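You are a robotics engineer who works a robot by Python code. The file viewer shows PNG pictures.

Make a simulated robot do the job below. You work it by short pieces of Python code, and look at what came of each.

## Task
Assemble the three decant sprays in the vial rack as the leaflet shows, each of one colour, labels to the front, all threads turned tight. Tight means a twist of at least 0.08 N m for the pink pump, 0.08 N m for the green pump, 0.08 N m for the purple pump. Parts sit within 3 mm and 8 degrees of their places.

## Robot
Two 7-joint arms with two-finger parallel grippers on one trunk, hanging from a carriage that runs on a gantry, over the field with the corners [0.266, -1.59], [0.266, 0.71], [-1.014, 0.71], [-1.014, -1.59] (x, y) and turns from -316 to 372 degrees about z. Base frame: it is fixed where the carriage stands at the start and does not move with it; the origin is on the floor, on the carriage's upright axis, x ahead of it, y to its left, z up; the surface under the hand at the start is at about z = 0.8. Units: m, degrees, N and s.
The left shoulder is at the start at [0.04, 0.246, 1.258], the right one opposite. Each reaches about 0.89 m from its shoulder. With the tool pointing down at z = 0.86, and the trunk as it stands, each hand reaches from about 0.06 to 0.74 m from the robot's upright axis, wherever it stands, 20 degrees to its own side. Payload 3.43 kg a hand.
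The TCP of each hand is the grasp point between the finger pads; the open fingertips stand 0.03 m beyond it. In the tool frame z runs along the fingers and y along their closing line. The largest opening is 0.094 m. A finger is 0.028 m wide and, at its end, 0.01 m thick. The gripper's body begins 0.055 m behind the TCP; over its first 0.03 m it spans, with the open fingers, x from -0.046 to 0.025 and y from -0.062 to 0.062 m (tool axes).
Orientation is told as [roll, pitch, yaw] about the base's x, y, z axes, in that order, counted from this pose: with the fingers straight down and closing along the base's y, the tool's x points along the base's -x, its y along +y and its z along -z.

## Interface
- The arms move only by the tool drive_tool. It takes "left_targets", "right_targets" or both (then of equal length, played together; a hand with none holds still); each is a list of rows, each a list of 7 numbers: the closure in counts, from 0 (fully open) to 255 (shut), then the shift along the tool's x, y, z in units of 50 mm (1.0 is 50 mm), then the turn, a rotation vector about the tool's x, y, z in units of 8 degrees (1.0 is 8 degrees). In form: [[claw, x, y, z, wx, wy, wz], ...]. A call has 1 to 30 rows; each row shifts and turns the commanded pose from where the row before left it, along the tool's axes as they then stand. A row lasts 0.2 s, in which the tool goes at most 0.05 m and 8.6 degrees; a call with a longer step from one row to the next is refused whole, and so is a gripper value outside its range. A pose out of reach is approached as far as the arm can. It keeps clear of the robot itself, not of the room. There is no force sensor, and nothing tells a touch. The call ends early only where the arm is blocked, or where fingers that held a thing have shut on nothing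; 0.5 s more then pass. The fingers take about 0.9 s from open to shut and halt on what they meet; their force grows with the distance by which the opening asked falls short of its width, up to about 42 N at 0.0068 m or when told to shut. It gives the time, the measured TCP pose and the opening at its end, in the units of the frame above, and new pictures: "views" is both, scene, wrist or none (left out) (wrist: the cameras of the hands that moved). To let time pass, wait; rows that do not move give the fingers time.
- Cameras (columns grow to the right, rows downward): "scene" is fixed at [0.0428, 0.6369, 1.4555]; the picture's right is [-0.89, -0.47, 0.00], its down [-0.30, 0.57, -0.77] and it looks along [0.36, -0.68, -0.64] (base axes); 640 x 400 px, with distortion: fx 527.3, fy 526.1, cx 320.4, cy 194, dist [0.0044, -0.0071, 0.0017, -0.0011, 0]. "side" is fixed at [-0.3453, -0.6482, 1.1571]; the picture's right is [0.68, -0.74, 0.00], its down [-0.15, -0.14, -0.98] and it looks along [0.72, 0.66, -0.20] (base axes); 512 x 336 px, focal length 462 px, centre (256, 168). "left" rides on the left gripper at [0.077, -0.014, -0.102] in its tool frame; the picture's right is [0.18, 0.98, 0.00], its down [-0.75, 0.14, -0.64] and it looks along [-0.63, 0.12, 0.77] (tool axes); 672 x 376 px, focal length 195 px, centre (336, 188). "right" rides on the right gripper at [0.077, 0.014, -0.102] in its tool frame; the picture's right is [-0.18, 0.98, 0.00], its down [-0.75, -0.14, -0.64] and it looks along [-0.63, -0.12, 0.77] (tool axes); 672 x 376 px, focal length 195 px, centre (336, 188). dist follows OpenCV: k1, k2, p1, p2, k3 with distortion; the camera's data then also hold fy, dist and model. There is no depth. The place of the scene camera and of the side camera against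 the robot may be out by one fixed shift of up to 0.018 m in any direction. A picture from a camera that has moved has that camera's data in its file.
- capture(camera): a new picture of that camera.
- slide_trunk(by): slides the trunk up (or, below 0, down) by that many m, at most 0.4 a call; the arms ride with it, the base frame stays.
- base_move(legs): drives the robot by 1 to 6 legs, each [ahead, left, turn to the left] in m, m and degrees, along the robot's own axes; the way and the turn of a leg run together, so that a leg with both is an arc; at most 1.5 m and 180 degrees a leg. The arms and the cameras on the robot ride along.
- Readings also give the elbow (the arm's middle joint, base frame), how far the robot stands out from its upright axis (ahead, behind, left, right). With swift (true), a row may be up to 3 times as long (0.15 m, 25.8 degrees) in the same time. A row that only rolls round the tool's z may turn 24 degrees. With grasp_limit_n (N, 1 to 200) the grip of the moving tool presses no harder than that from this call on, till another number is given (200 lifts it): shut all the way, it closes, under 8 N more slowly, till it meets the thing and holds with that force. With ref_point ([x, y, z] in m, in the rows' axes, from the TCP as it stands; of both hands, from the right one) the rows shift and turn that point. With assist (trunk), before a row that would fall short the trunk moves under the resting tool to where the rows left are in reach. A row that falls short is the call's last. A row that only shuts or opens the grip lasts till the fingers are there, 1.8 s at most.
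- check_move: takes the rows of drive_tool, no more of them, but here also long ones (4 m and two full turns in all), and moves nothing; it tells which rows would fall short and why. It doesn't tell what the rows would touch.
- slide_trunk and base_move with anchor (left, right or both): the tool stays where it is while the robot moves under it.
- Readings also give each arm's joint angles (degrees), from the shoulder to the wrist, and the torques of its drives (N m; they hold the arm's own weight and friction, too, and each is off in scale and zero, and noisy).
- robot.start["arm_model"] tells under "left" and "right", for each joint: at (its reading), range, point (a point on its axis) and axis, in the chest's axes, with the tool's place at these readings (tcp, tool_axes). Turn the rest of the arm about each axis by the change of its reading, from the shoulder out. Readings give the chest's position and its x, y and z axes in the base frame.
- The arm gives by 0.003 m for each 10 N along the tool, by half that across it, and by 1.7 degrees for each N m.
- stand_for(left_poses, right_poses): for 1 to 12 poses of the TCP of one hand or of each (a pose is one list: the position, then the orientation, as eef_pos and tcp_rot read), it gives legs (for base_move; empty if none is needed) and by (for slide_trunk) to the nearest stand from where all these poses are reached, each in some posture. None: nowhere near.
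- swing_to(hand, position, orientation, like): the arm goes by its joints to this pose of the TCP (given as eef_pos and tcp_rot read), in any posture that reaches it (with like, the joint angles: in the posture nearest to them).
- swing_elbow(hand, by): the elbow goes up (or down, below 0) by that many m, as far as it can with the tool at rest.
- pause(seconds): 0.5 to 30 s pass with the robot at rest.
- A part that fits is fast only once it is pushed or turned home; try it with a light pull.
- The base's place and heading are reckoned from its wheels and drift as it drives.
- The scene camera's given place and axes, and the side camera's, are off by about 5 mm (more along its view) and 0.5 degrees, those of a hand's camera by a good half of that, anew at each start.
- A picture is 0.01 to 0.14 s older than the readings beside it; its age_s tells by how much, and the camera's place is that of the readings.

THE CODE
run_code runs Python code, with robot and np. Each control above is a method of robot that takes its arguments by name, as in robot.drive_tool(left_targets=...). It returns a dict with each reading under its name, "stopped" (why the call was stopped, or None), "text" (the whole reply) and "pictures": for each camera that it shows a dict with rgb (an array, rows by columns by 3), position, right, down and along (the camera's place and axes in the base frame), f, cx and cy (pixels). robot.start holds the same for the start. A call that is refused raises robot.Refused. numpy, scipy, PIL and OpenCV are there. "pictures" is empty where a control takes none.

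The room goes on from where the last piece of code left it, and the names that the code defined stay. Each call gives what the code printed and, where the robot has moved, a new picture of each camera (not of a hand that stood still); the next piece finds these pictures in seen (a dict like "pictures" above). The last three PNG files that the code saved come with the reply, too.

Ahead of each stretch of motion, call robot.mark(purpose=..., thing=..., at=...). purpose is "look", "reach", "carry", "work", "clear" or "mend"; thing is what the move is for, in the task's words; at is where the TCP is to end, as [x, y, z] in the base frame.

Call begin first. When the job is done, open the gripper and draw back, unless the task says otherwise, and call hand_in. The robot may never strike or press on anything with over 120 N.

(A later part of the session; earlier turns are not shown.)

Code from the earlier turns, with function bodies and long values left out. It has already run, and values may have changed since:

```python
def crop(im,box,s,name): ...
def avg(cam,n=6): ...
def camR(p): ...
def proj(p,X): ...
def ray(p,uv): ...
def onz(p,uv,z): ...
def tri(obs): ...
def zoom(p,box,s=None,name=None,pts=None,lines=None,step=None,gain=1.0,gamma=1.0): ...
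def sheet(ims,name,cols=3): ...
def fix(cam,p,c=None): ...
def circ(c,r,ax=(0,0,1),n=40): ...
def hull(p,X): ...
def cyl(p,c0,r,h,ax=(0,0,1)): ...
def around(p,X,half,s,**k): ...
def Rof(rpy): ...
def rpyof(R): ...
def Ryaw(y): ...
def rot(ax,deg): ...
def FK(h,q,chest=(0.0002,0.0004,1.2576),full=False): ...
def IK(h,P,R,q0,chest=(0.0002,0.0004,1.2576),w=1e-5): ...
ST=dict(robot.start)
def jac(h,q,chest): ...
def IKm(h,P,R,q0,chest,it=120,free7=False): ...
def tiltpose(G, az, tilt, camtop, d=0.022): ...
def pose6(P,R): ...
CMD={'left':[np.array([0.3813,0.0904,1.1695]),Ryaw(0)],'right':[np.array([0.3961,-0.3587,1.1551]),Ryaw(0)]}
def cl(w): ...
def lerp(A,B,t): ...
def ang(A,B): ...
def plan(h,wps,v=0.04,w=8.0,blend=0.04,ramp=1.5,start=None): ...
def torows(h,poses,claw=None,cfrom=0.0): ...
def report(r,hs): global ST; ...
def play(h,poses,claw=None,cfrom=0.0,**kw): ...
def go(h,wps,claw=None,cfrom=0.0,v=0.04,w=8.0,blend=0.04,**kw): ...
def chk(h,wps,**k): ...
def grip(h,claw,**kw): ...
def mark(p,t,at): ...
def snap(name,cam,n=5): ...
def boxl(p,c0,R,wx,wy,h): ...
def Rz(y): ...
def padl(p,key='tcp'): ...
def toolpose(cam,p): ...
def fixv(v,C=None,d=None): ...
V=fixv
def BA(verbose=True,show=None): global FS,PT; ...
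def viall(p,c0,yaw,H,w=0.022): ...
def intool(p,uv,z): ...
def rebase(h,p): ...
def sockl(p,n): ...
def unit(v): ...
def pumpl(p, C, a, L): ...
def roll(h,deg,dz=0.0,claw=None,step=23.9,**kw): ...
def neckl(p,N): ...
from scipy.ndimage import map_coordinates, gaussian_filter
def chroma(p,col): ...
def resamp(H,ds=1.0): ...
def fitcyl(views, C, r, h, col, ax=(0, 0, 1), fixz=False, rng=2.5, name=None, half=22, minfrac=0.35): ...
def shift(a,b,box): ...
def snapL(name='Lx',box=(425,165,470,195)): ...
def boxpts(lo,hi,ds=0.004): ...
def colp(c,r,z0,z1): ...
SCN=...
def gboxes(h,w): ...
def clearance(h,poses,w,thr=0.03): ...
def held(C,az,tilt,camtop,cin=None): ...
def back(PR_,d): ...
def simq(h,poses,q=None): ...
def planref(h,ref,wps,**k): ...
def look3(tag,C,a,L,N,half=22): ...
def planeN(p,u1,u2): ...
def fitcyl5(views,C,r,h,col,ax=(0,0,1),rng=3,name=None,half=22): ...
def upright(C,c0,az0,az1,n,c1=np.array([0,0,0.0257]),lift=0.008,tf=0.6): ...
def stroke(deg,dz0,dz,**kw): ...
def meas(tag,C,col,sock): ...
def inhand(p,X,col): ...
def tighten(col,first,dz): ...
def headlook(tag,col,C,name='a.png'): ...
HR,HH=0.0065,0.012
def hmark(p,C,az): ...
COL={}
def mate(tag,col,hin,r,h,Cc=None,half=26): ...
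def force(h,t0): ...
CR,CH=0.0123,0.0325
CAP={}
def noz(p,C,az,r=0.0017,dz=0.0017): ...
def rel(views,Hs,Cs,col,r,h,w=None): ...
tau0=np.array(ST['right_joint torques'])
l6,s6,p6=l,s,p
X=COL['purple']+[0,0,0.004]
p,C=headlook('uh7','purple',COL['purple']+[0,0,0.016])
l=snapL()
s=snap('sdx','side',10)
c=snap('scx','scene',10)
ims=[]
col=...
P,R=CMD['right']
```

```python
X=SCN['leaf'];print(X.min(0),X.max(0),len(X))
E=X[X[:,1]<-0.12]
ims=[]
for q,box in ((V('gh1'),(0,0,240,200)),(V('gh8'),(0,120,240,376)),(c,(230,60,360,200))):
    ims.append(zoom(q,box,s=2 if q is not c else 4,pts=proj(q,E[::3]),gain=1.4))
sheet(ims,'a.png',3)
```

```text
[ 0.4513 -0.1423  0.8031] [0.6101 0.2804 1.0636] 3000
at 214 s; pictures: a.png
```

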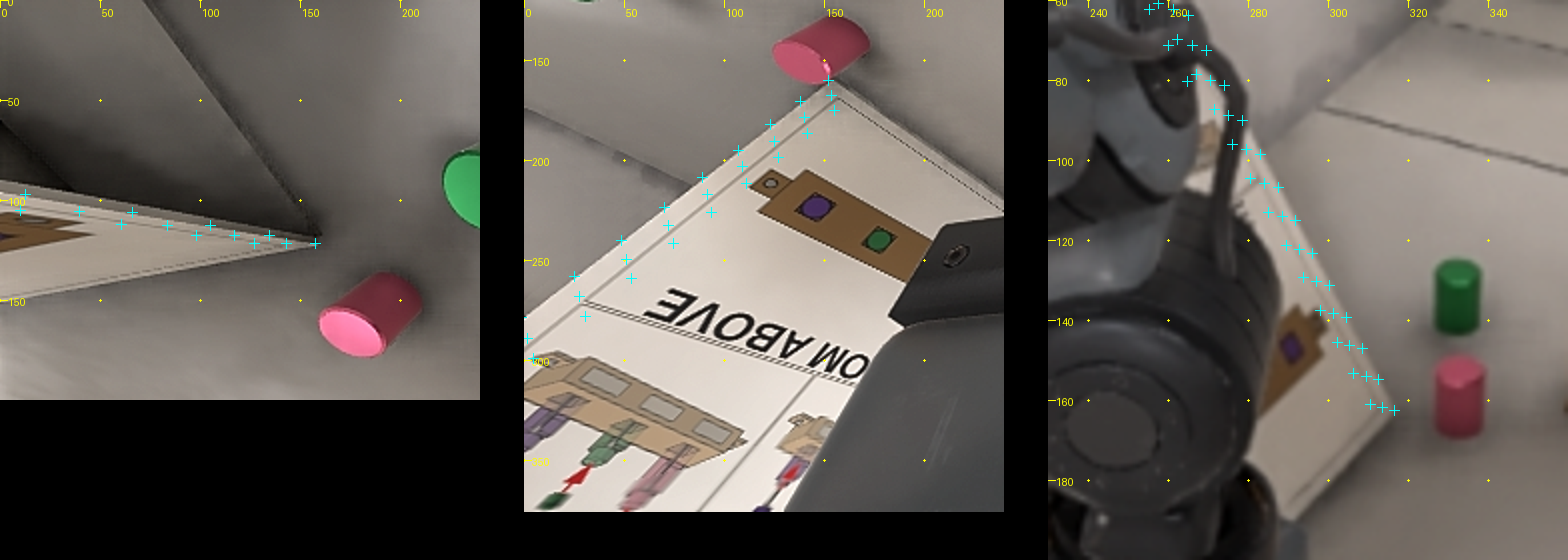

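```python
P,R=CMD['right'];R1=Ryaw(246);G=np.r_[CAP['pink'][:2]+[-0.0005,0],0.8455]
wp=[([P[0],P[1],0.958],R),([G[0]-0.004,G[1],0.935],R1),(G+[0,0,0.025],R1),(G,R1)]
ps=plan('right',wp,blend=0.022,ramp=2.2);clearance('right',ps,0.042,0.045)
mark('reach','pink cap',G)
play('right',ps,cl(0.042))
def caplook(tag,h,col,C,name='a.png'):
    p=snap(tag,h,8);C=fitcyl([p],C,CR,CH,col,fixz=True,rng=4);P,R=p['tcp'];print('tcp',P,'cap',C,'in tool',R.T@(C-P))
    s=snap('sdx','side');c=snap('scx','scene')
    sheet([around(q,C,40,8,gain=1.6,lines=[cyl(q,C-[0,0,CH/2],CR,CH)]) for q in(p,s,c)],name,3);return p,C,R.T@(C-P)
p,C,cin=caplook('pc1','right','pink',CAP['pink'])
```

```text
10 rows; clearance mm {'table': (16.5, 'tip+', 9), 'stand': (27.6, 'bulge', 9), 'purplev': (13.3, 'tip+', 0), 'pinkcap': (6.1, 'tip+', 8), 'greencap': (41.5, 'fing+', 9), 'leaf': (12.2, 'tip+', 9), 'greenh': (44.5, 'tip-', 0), 'purpleh': (11.6, 'tip+', 0)}
right t 216.2 pos [ 0.4213 -0.1509  0.8443] rot [0.0, 0.0, -114.1] err mm [ 2.3  0.4 -1.2] deg [ 0.   0.  -0.1] w 0.0419 chest 1.3764
   q [78.0, 23.6, -124.8, 90.2, -50.4, -11.1, -89.9] tau [21.01, 0.86, 7.34, 1.16, 0.09, -0.15, 0.02]
tcp [ 0.4208 -0.1506  0.8437] cap [ 0.4205 -0.1504  0.8153] in tool [ 0.0001 -0.0004  0.0284]
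at 216 s; pictures: scene, right, side, a.png
```

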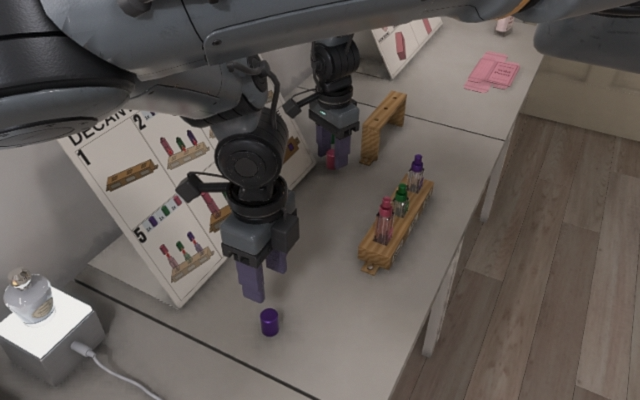

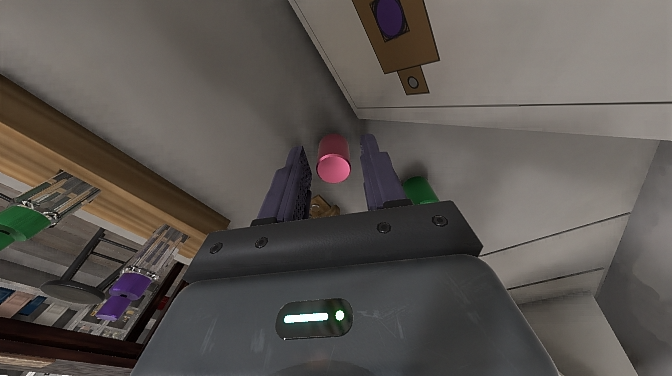

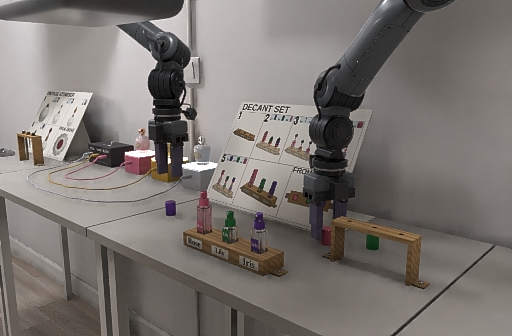

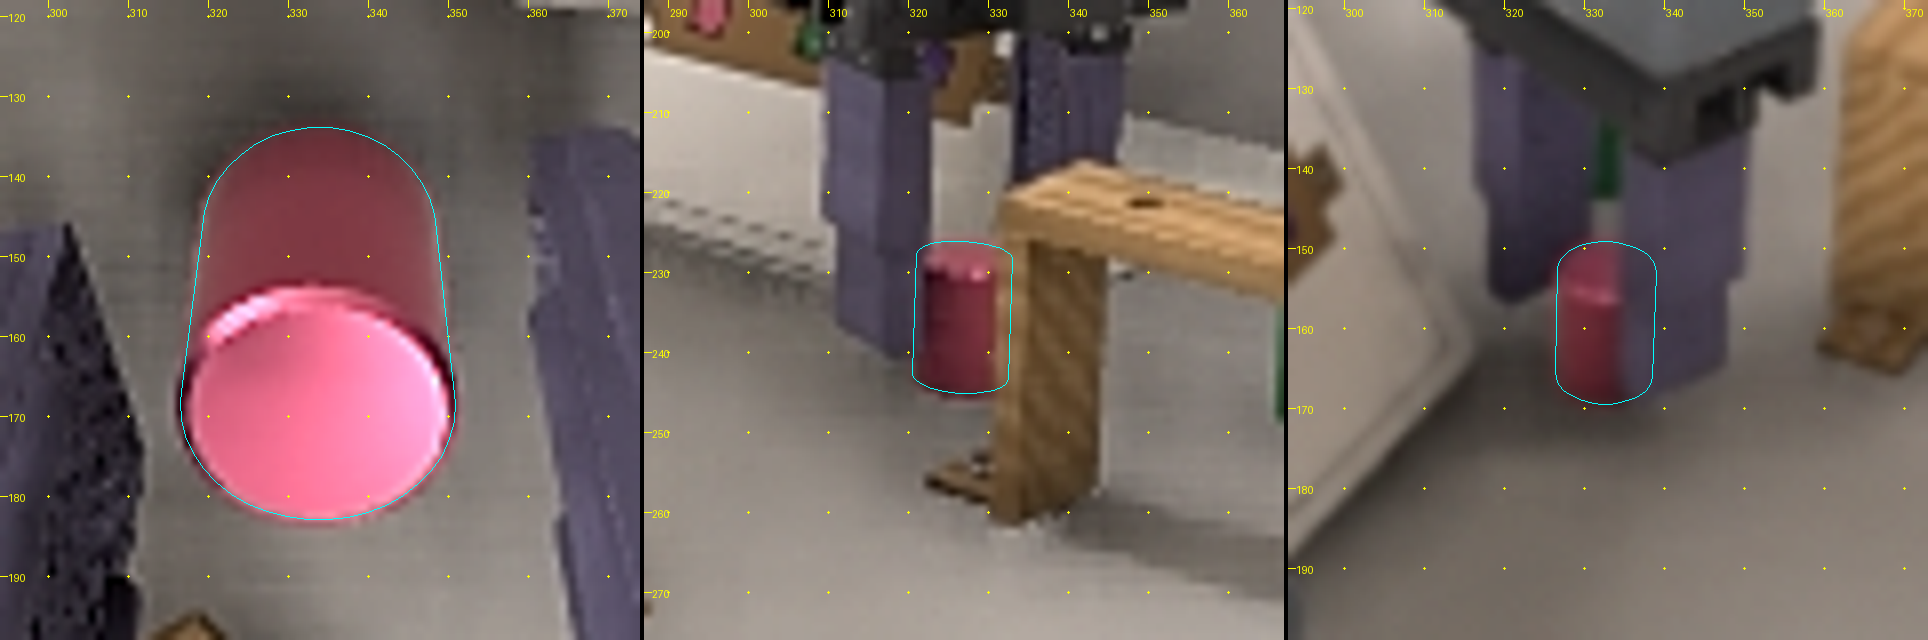

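```python
grip('right',255,grasp_limit_n=30)
assert 0.021<ST['right_gripper_width']<0.026
p,C,cin=caplook('pc2','right','pink',C,'b.png');SCN.pop('pinkcap',None)
cin[1]=0
P0,R0=CMD['right'];R2=Ryaw(233);T=COL['pink']+[-0.0008,0,0.0208+0.005+CH/2]-R2@cin
ps=plan('right',[([P0[0]-0.003,P0[1],0.935],R0),([T[0],T[1],T[2]+0.035],R2),(T,R2)],blend=0.028,ramp=2.2);clearance('right',ps,0.025);print(T)
mark('carry','pink cap',T-[0,0,0.032])
play('right',ps,255)
def capmate(tag,h,col,cin,useL=True):
    p=snap(tag,h,8);s=snap('sdx','side',8);c=snap('scx','scene',8);P,R=p['tcp'];H=P+R@cin
    vs=[p,s,c]+([snapL()] if useL else [snap('rx','right',8)]);Hs=[];Cs=[];A=[];b=[]
    for q in vs:
        a=fitcyl([q],H,CR,CH,col,fixz=True,rng=3);e=fitcyl([q],COL[col],0.0096,0.013,col,fixz=True,rng=3);Hs.append(a);Cs.append(e)
        J=np.array([(proj(q,e+k*1e-4)-proj(q,e))[0]/1e-4 for k in np.eye(3)]).T;A.append(J);b.append(J@(e-a));print(((e-a)*1000).round(1),e.round(4))
    A=np.vstack(A);b=np.concatenate(b);x=np.linalg.lstsq(A,b,rcond=None)[0];print('collar - cap mm',(x*1000).round(1),'res px',(A@x-b).round(2))
    sheet([around(q,(H+COL[col])/2,30,8,gain=1.5,lines=[cyl(q,a-[0,0,CH/2],CR,CH),cyl(q,e-[0,0,0.0065],0.0096,0.013)] if k else None) for k in(0,1) for q,a,e in zip(vs,Hs,Cs)],'a.png',4)
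    return vs,x
vs,x=capmate('pc3','right','pink',cin)
```

```text
right t 217.3 pos [ 0.4214 -0.1511  0.8442] rot [0.0, 0.0, -114.1] err mm [ 2.4  0.2 -1.3] deg [ 0.   0.  -0.1] w 0.0244 chest 1.3764
   q [78.0, 23.6, -124.8, 90.2, -50.4, -11.1, -89.9] tau [20.64, 0.46, 7.73, 0.9, 0.02, -0.05, 0.03]
tcp [ 0.421  -0.1509  0.8436] cap [ 0.4213 -0.1508  0.8153] in tool [0.0002 0.0003 0.0283]
11 rows; clearance mm {'table': (29.4, 'tip+', 0), 'pinkv': (26.1, 'tip+', 10), 'leaf': (19.0, 'tip+', 0), 'pinkh': (19.6, 'tip+', 10)}
[0.2402 0.0255 0.9611]
right t 219.9 pos [0.2407 0.0262 0.9614] rot [-0.2, -0.1, -126.8] err mm [0.5 0.7 0.3] deg [0.  0.2 0.2] w 0.0244 chest 1.3784
   q [84.0, -2.4, -115.5, 115.3, -69.1, -15.9, -27.1] tau [16.23, -0.2, 8.47, 2.02, 0.09, -0.15, 0.06]
left shift [-0.33  0.36]
[  1.2  -1.8 -42.5] [0.2415 0.0248 0.8907]
[  6.2   2.9 -42.5] [0.2419 0.0265 0.8907]
[  2.4  -3.8 -42.5] [0.2406 0.026  0.8907]
[ -0.4  -4.7 -42.5] [0.241  0.0255 0.8907]
collar - cap mm [  1.8  -1.4 -40.6] res px [ 0.11  0.11 -0.27 -0.07 -0.13  0.09  0.01 -0.06]
at 220 s; pictures: scene, right, side, b.png, a.png
```

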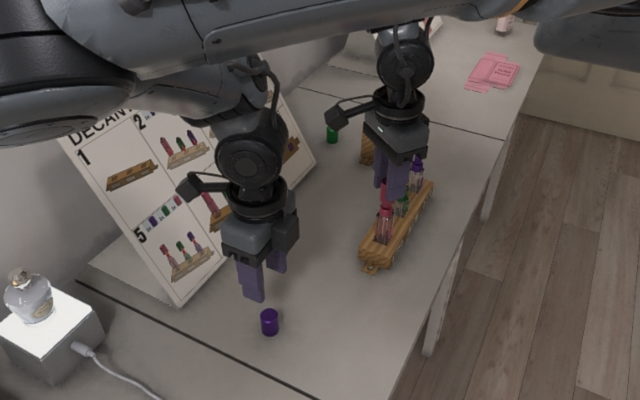

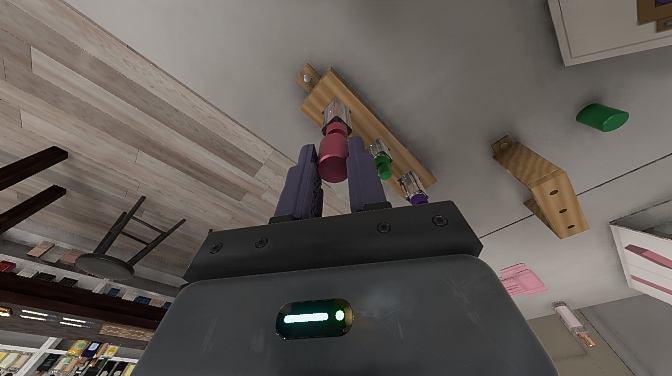

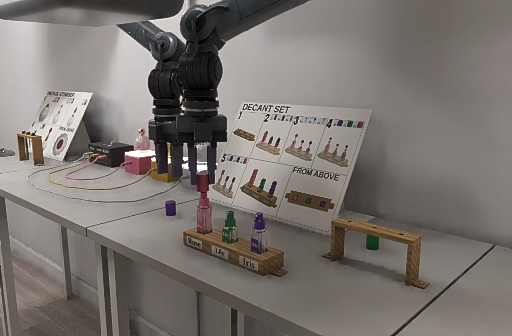

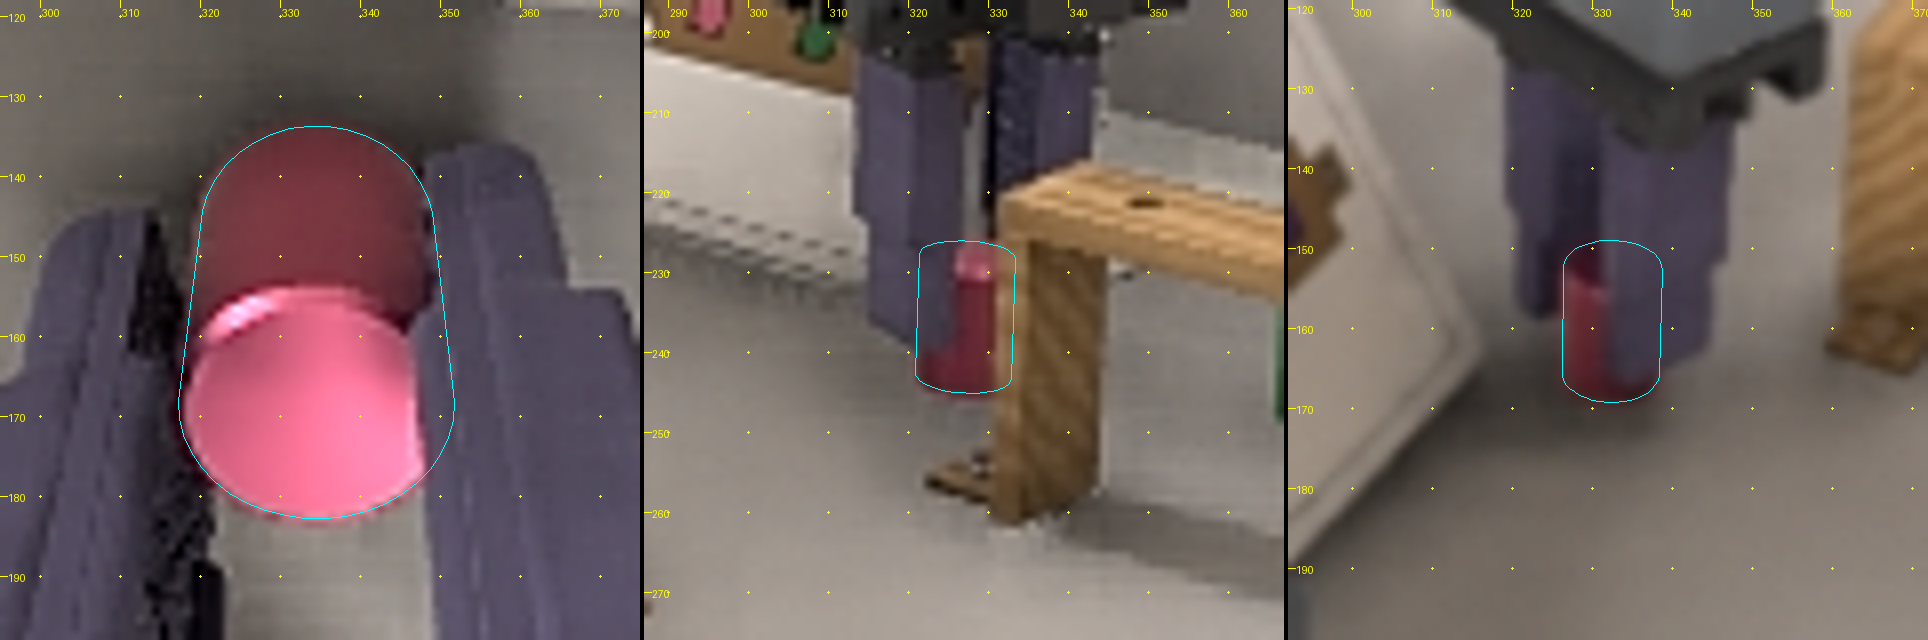

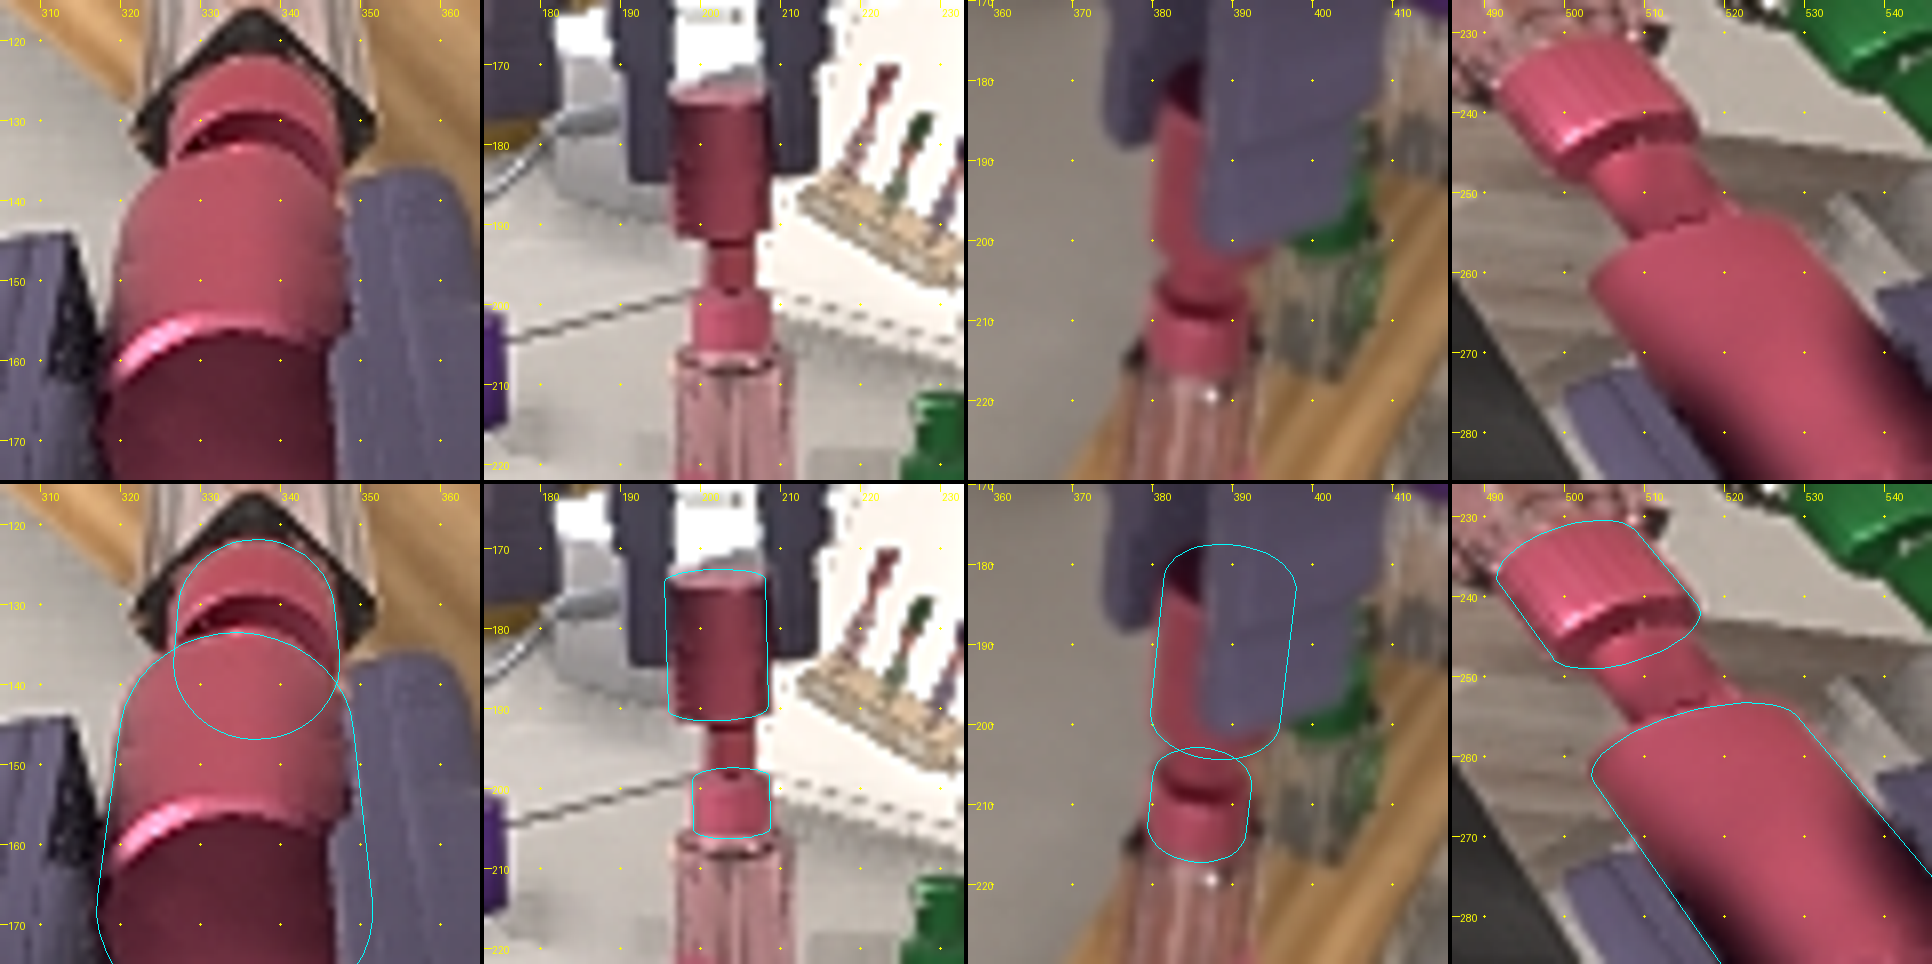

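```python
P,R=CMD['right']
go('right',[(P+[0.0016,-0.0013,-0.003],R),(P+[0.0016,-0.0013,-0.015],R)],255,v=0.006,blend=0.002)
vs,x=capmate('pc4','right','pink',cin)
```

```text
right t 220.9 pos [0.242  0.0233 0.9464] rot [-0.2, -0.1, -126.8] err mm [ 0.2 -0.9  0.3] deg [0.  0.2 0.2] w 0.0244 chest 1.3784
   q [82.7, -2.1, -117.0, 113.7, -67.8, -17.1, -29.1] tau [15.59, -0.61, 8.12, 2.01, 0.09, -0.16, 0.01]
left shift [-0.29  0.38]
[ -1.4   1.4 -27.8] [0.2406 0.0255 0.8907]
[ -0.8   0.2 -27.8] [0.2419 0.0263 0.8907]
[ -0.5  -0.5 -27.8] [0.2408 0.0257 0.8907]
[ -1.6   0.2 -27.8] [0.2411 0.0255 0.8907]
collar - cap mm [ -1.    1.2 -27.2] res px [ 0.41  0.1  -0.42 -0.36 -0.09  0.46 -0.07  0.06]
at 221 s; pictures: scene, right, side, a.png
```

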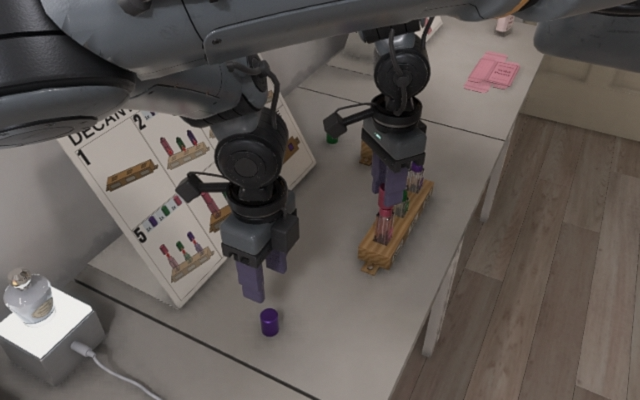

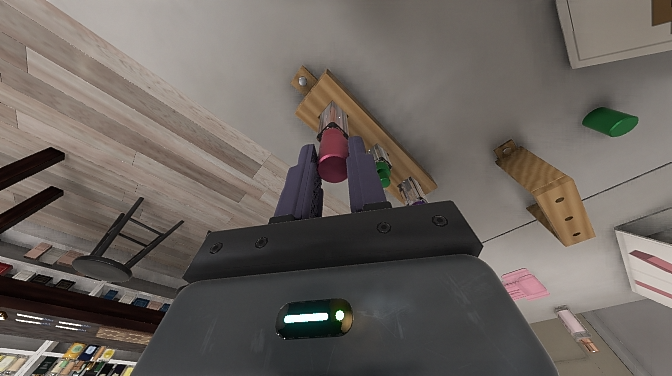

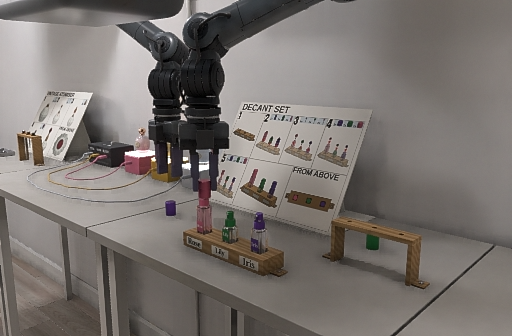

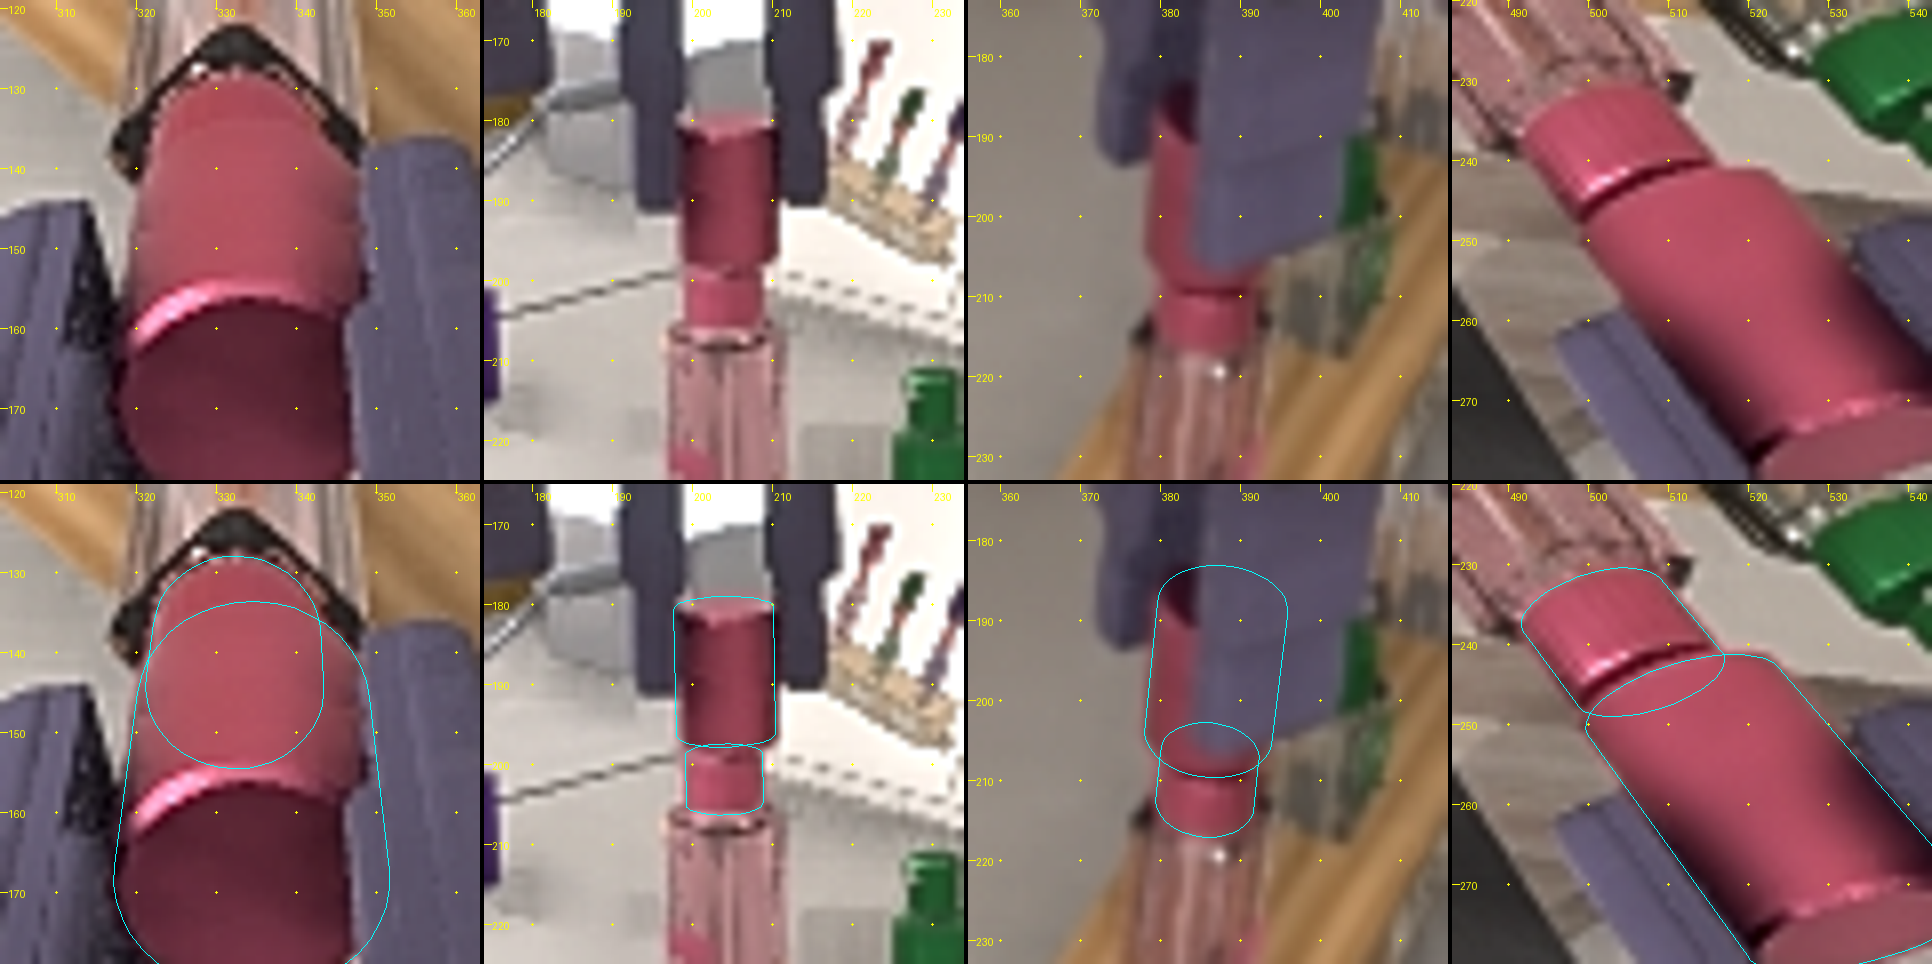

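```python
tau0=np.array(ST['right_joint torques'])
P,R=CMD['right']
mark('work','pink cap',P+[0,0,-0.017])
go('right',[(P+[-0.0008,0.0007,-0.002],R),(P+[-0.0008,0.0007,-0.009],R)],255,v=0.0022,blend=0.001,grasp_limit_n=200)
vs,x=capmate('pc5','right','pink',cin);print(force('right',tau0))
```

```text
right t 222.2 pos [0.2408 0.0245 0.9399] rot [0.1, -0.1, -126.9] err mm [-0.2 -0.4  2.8] deg [-0.1 -0.   0.1] w 0.0243 chest 1.3784
   q [81.8, -2.6, -117.9, 112.7, -67.4, -17.8, -29.5] tau [16.06, -1.2, 8.46, 1.84, 0.03, -0.15, 0.02]
left shift [-0.26  0.38]
[ -0.8   0.7 -20.2] [0.2403 0.0249 0.8907]
[  2.7   3.9 -20.2] [0.2416 0.0266 0.8907]
[  3.1  -7.9 -20.2] [0.2411 0.0254 0.8907]
[ -1.6  -2.1 -20.2] [0.241  0.0251 0.8907]
collar - cap mm [  0.4   1.  -17.5] res px [ 0.59  0.31  0.08 -0.79 -0.4   2.55  0.42  0.66]
[0.2 0.7 0.9]
at 222 s; pictures: scene, right, side, a.png
```

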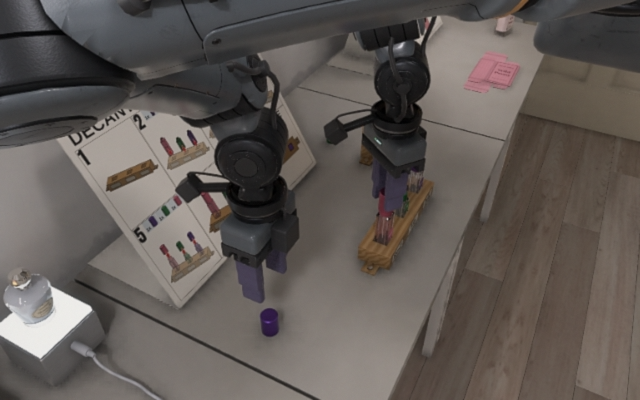

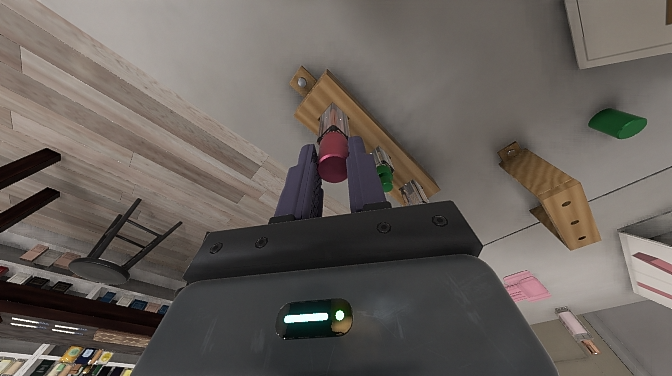

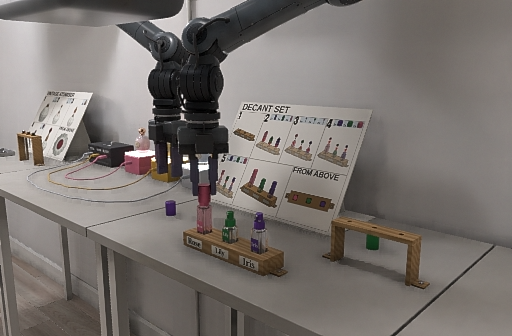

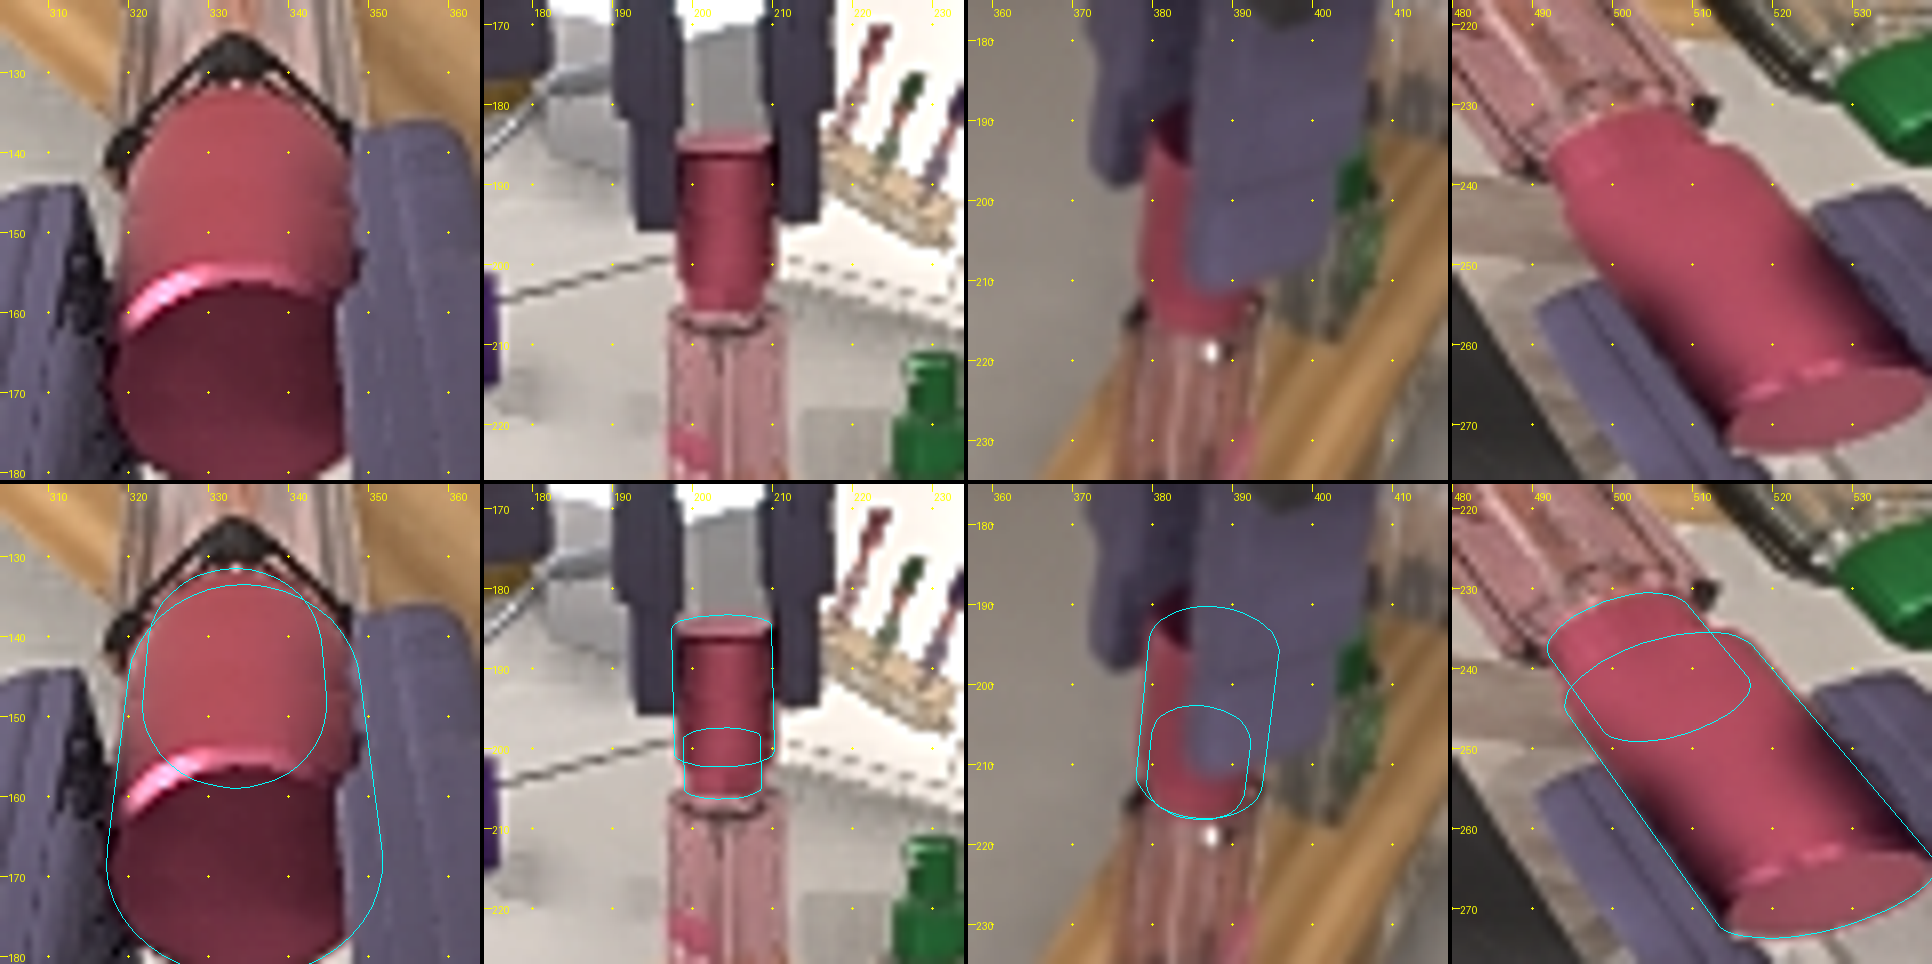

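```python
P,R=CMD['right']
go('right',[(P+[-0.0003,0.0003,-0.0125],R)],255,v=0.0025)
print(force('right',tau0),CMD['right'][0])
def capfit(col,h='right',name='a.png',guess=0.011,useL=True):
    p=snap('cf',h,8);s=snap('sdx','side',8);c=snap('scx','scene',8);l=snapL() if useL else snap('rx','right',8)
    C=COL[col]+[0,0,guess];zs=np.arange(-0.006,0.0061,0.0002);out=[]
    for q in (l,s):
        f=chroma(q,col);sc=[]
        for z in zs:
            Q,n=resamp(cyl(q,C+[0,0,z-CH/2],CR,CH));up=unit(np.r_[(proj(q,C+[0,0,0.001])-proj(q,C))[0],0])[:2];k=n@up>0.5
            S=lambda o:map_coordinates(f,[Q[k,1]+n[k,1]*o-.5,Q[k,0]+n[k,0]*o-.5],order=1)
            sc.append((S(-0.7)-S(0.7)).mean())
        out.append(guess+zs[np.argmax(sc)])
    print('cap centre above nominal collar centre, mm',np.round(np.array(out)*1000,1))
    C=COL[col]+[0,0,out[0]]
    sheet([around(q,C-[0,0,0.004],30,8,gain=1.5,lines=[cyl(q,C-[0,0,CH/2],CR,CH)] if k else None) for k in(0,1) for q in(p,s,c,l)],name,4);return p,s,c,l
v6=capfit('pink')
```

```text
right t 223.7 pos [0.2401 0.0252 0.9305] rot [0.0, -0.1, -126.9] err mm [-0.6 -0.   5.9] deg [-0.1  0.1  0.1] w 0.0243 chest 1.3786
   q [80.9, -2.9, -118.6, 111.4, -66.7, -18.4, -30.5] tau [13.42, -0.09, 4.65, 0.32, 0.07, -0.41, 0.01]
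[  1.1   0.5 -13.9] [0.2407 0.0252 0.9246]
left shift [-0.41  0.54]
cap centre above nominal collar centre, mm [11.  11.6]
at 224 s; pictures: scene, right, side, a.png
```

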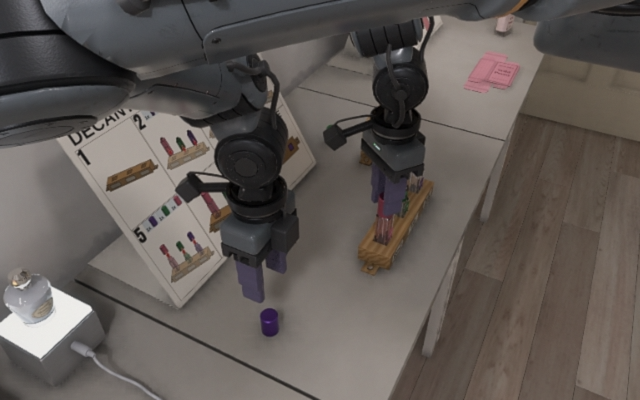

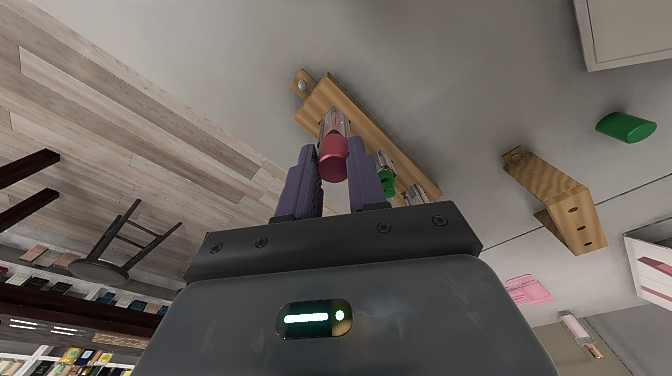

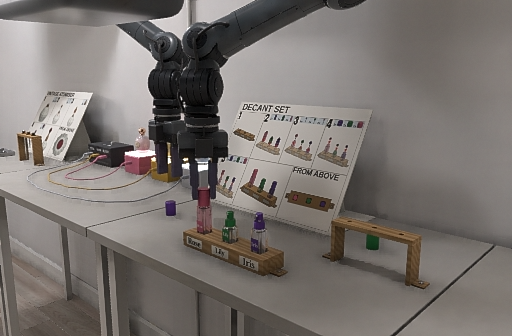

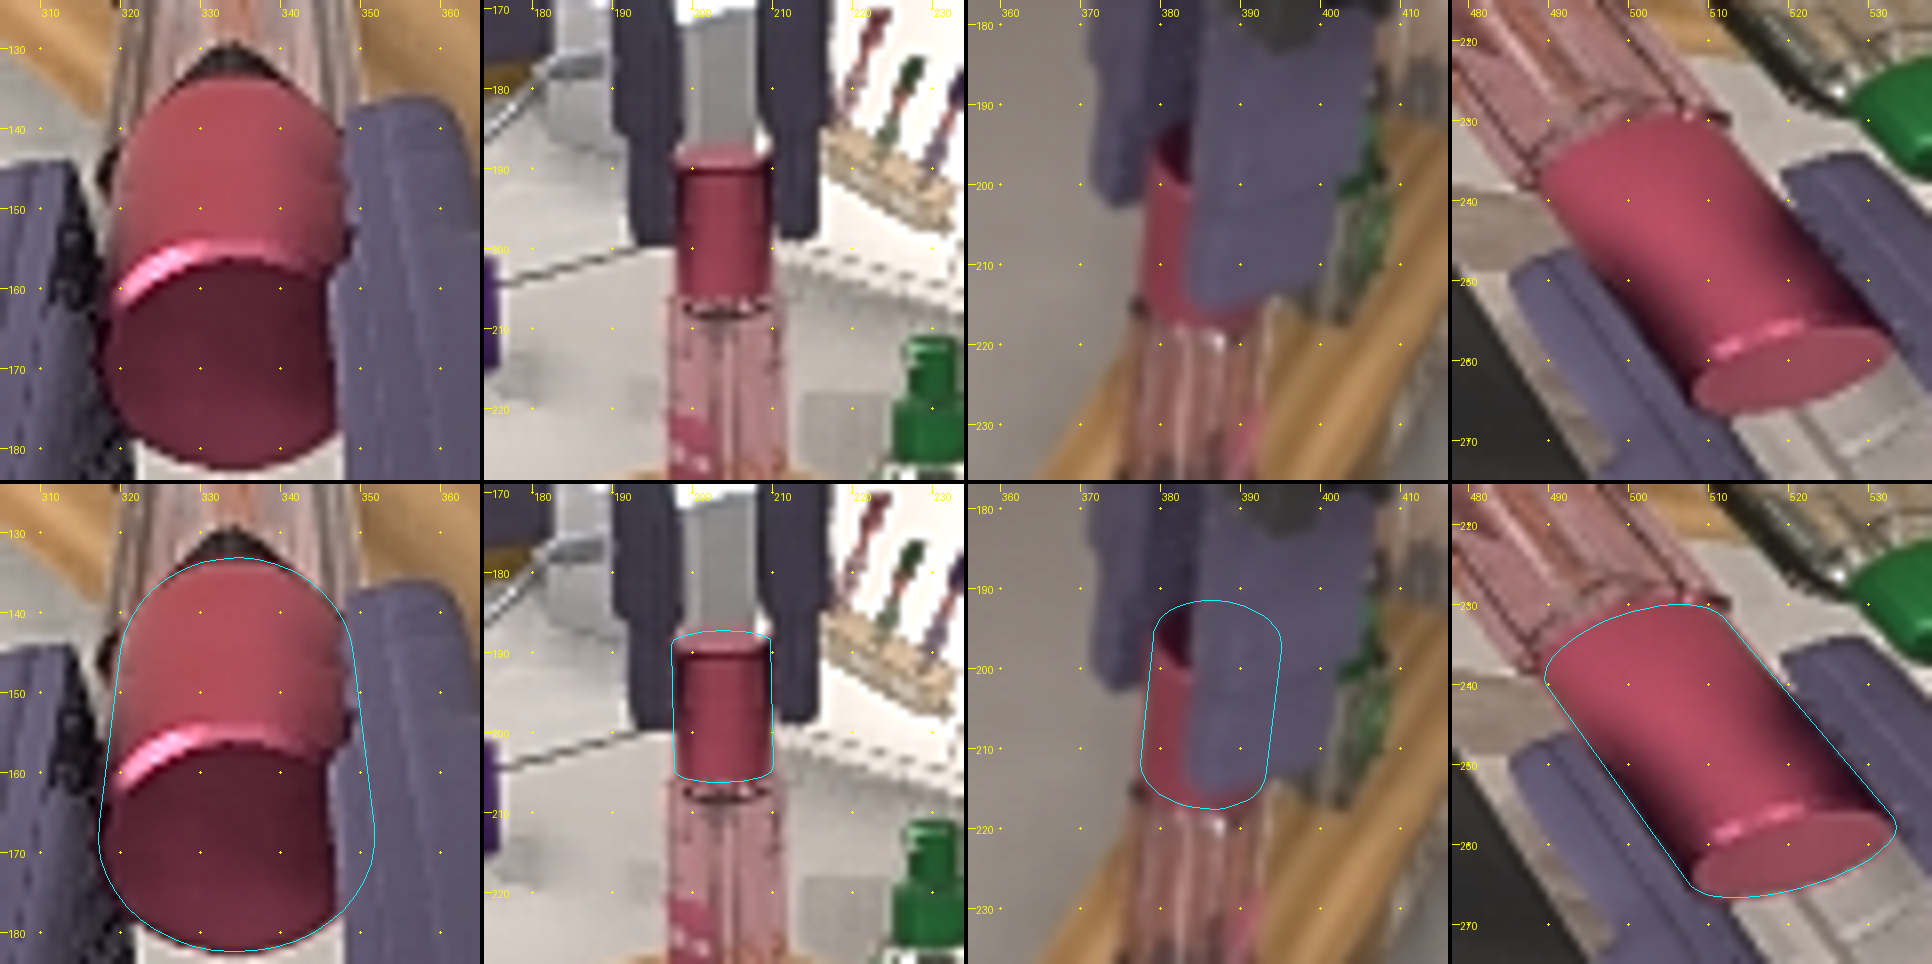

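```python
P,R=CMD['right']
go('right',[(P+[0,0,-0.0035],R)],255,v=0.0025)
print(force('right',tau0),CMD['right'][0])
v6=capfit('pink')
```

```text
right t 224.7 pos [0.2415 0.0263 0.9294] rot [0.0, 0.1, -126.9] err mm [0.8 1.1 8.3] deg [ 0.1 -0.1  0.1] w 0.0243 chest 1.3784
   q [80.7, -2.8, -118.7, 111.4, -66.5, -18.7, -30.5] tau [11.66, -0.35, 2.62, -0.34, 0.08, -0.37, -0.04]
[  0.6   1.2 -22.2] [0.2407 0.0252 0.9211]
left shift [-0.45  0.72]
cap centre above nominal collar centre, mm [11.  11.4]
at 225 s; pictures: scene, side, a.png
```

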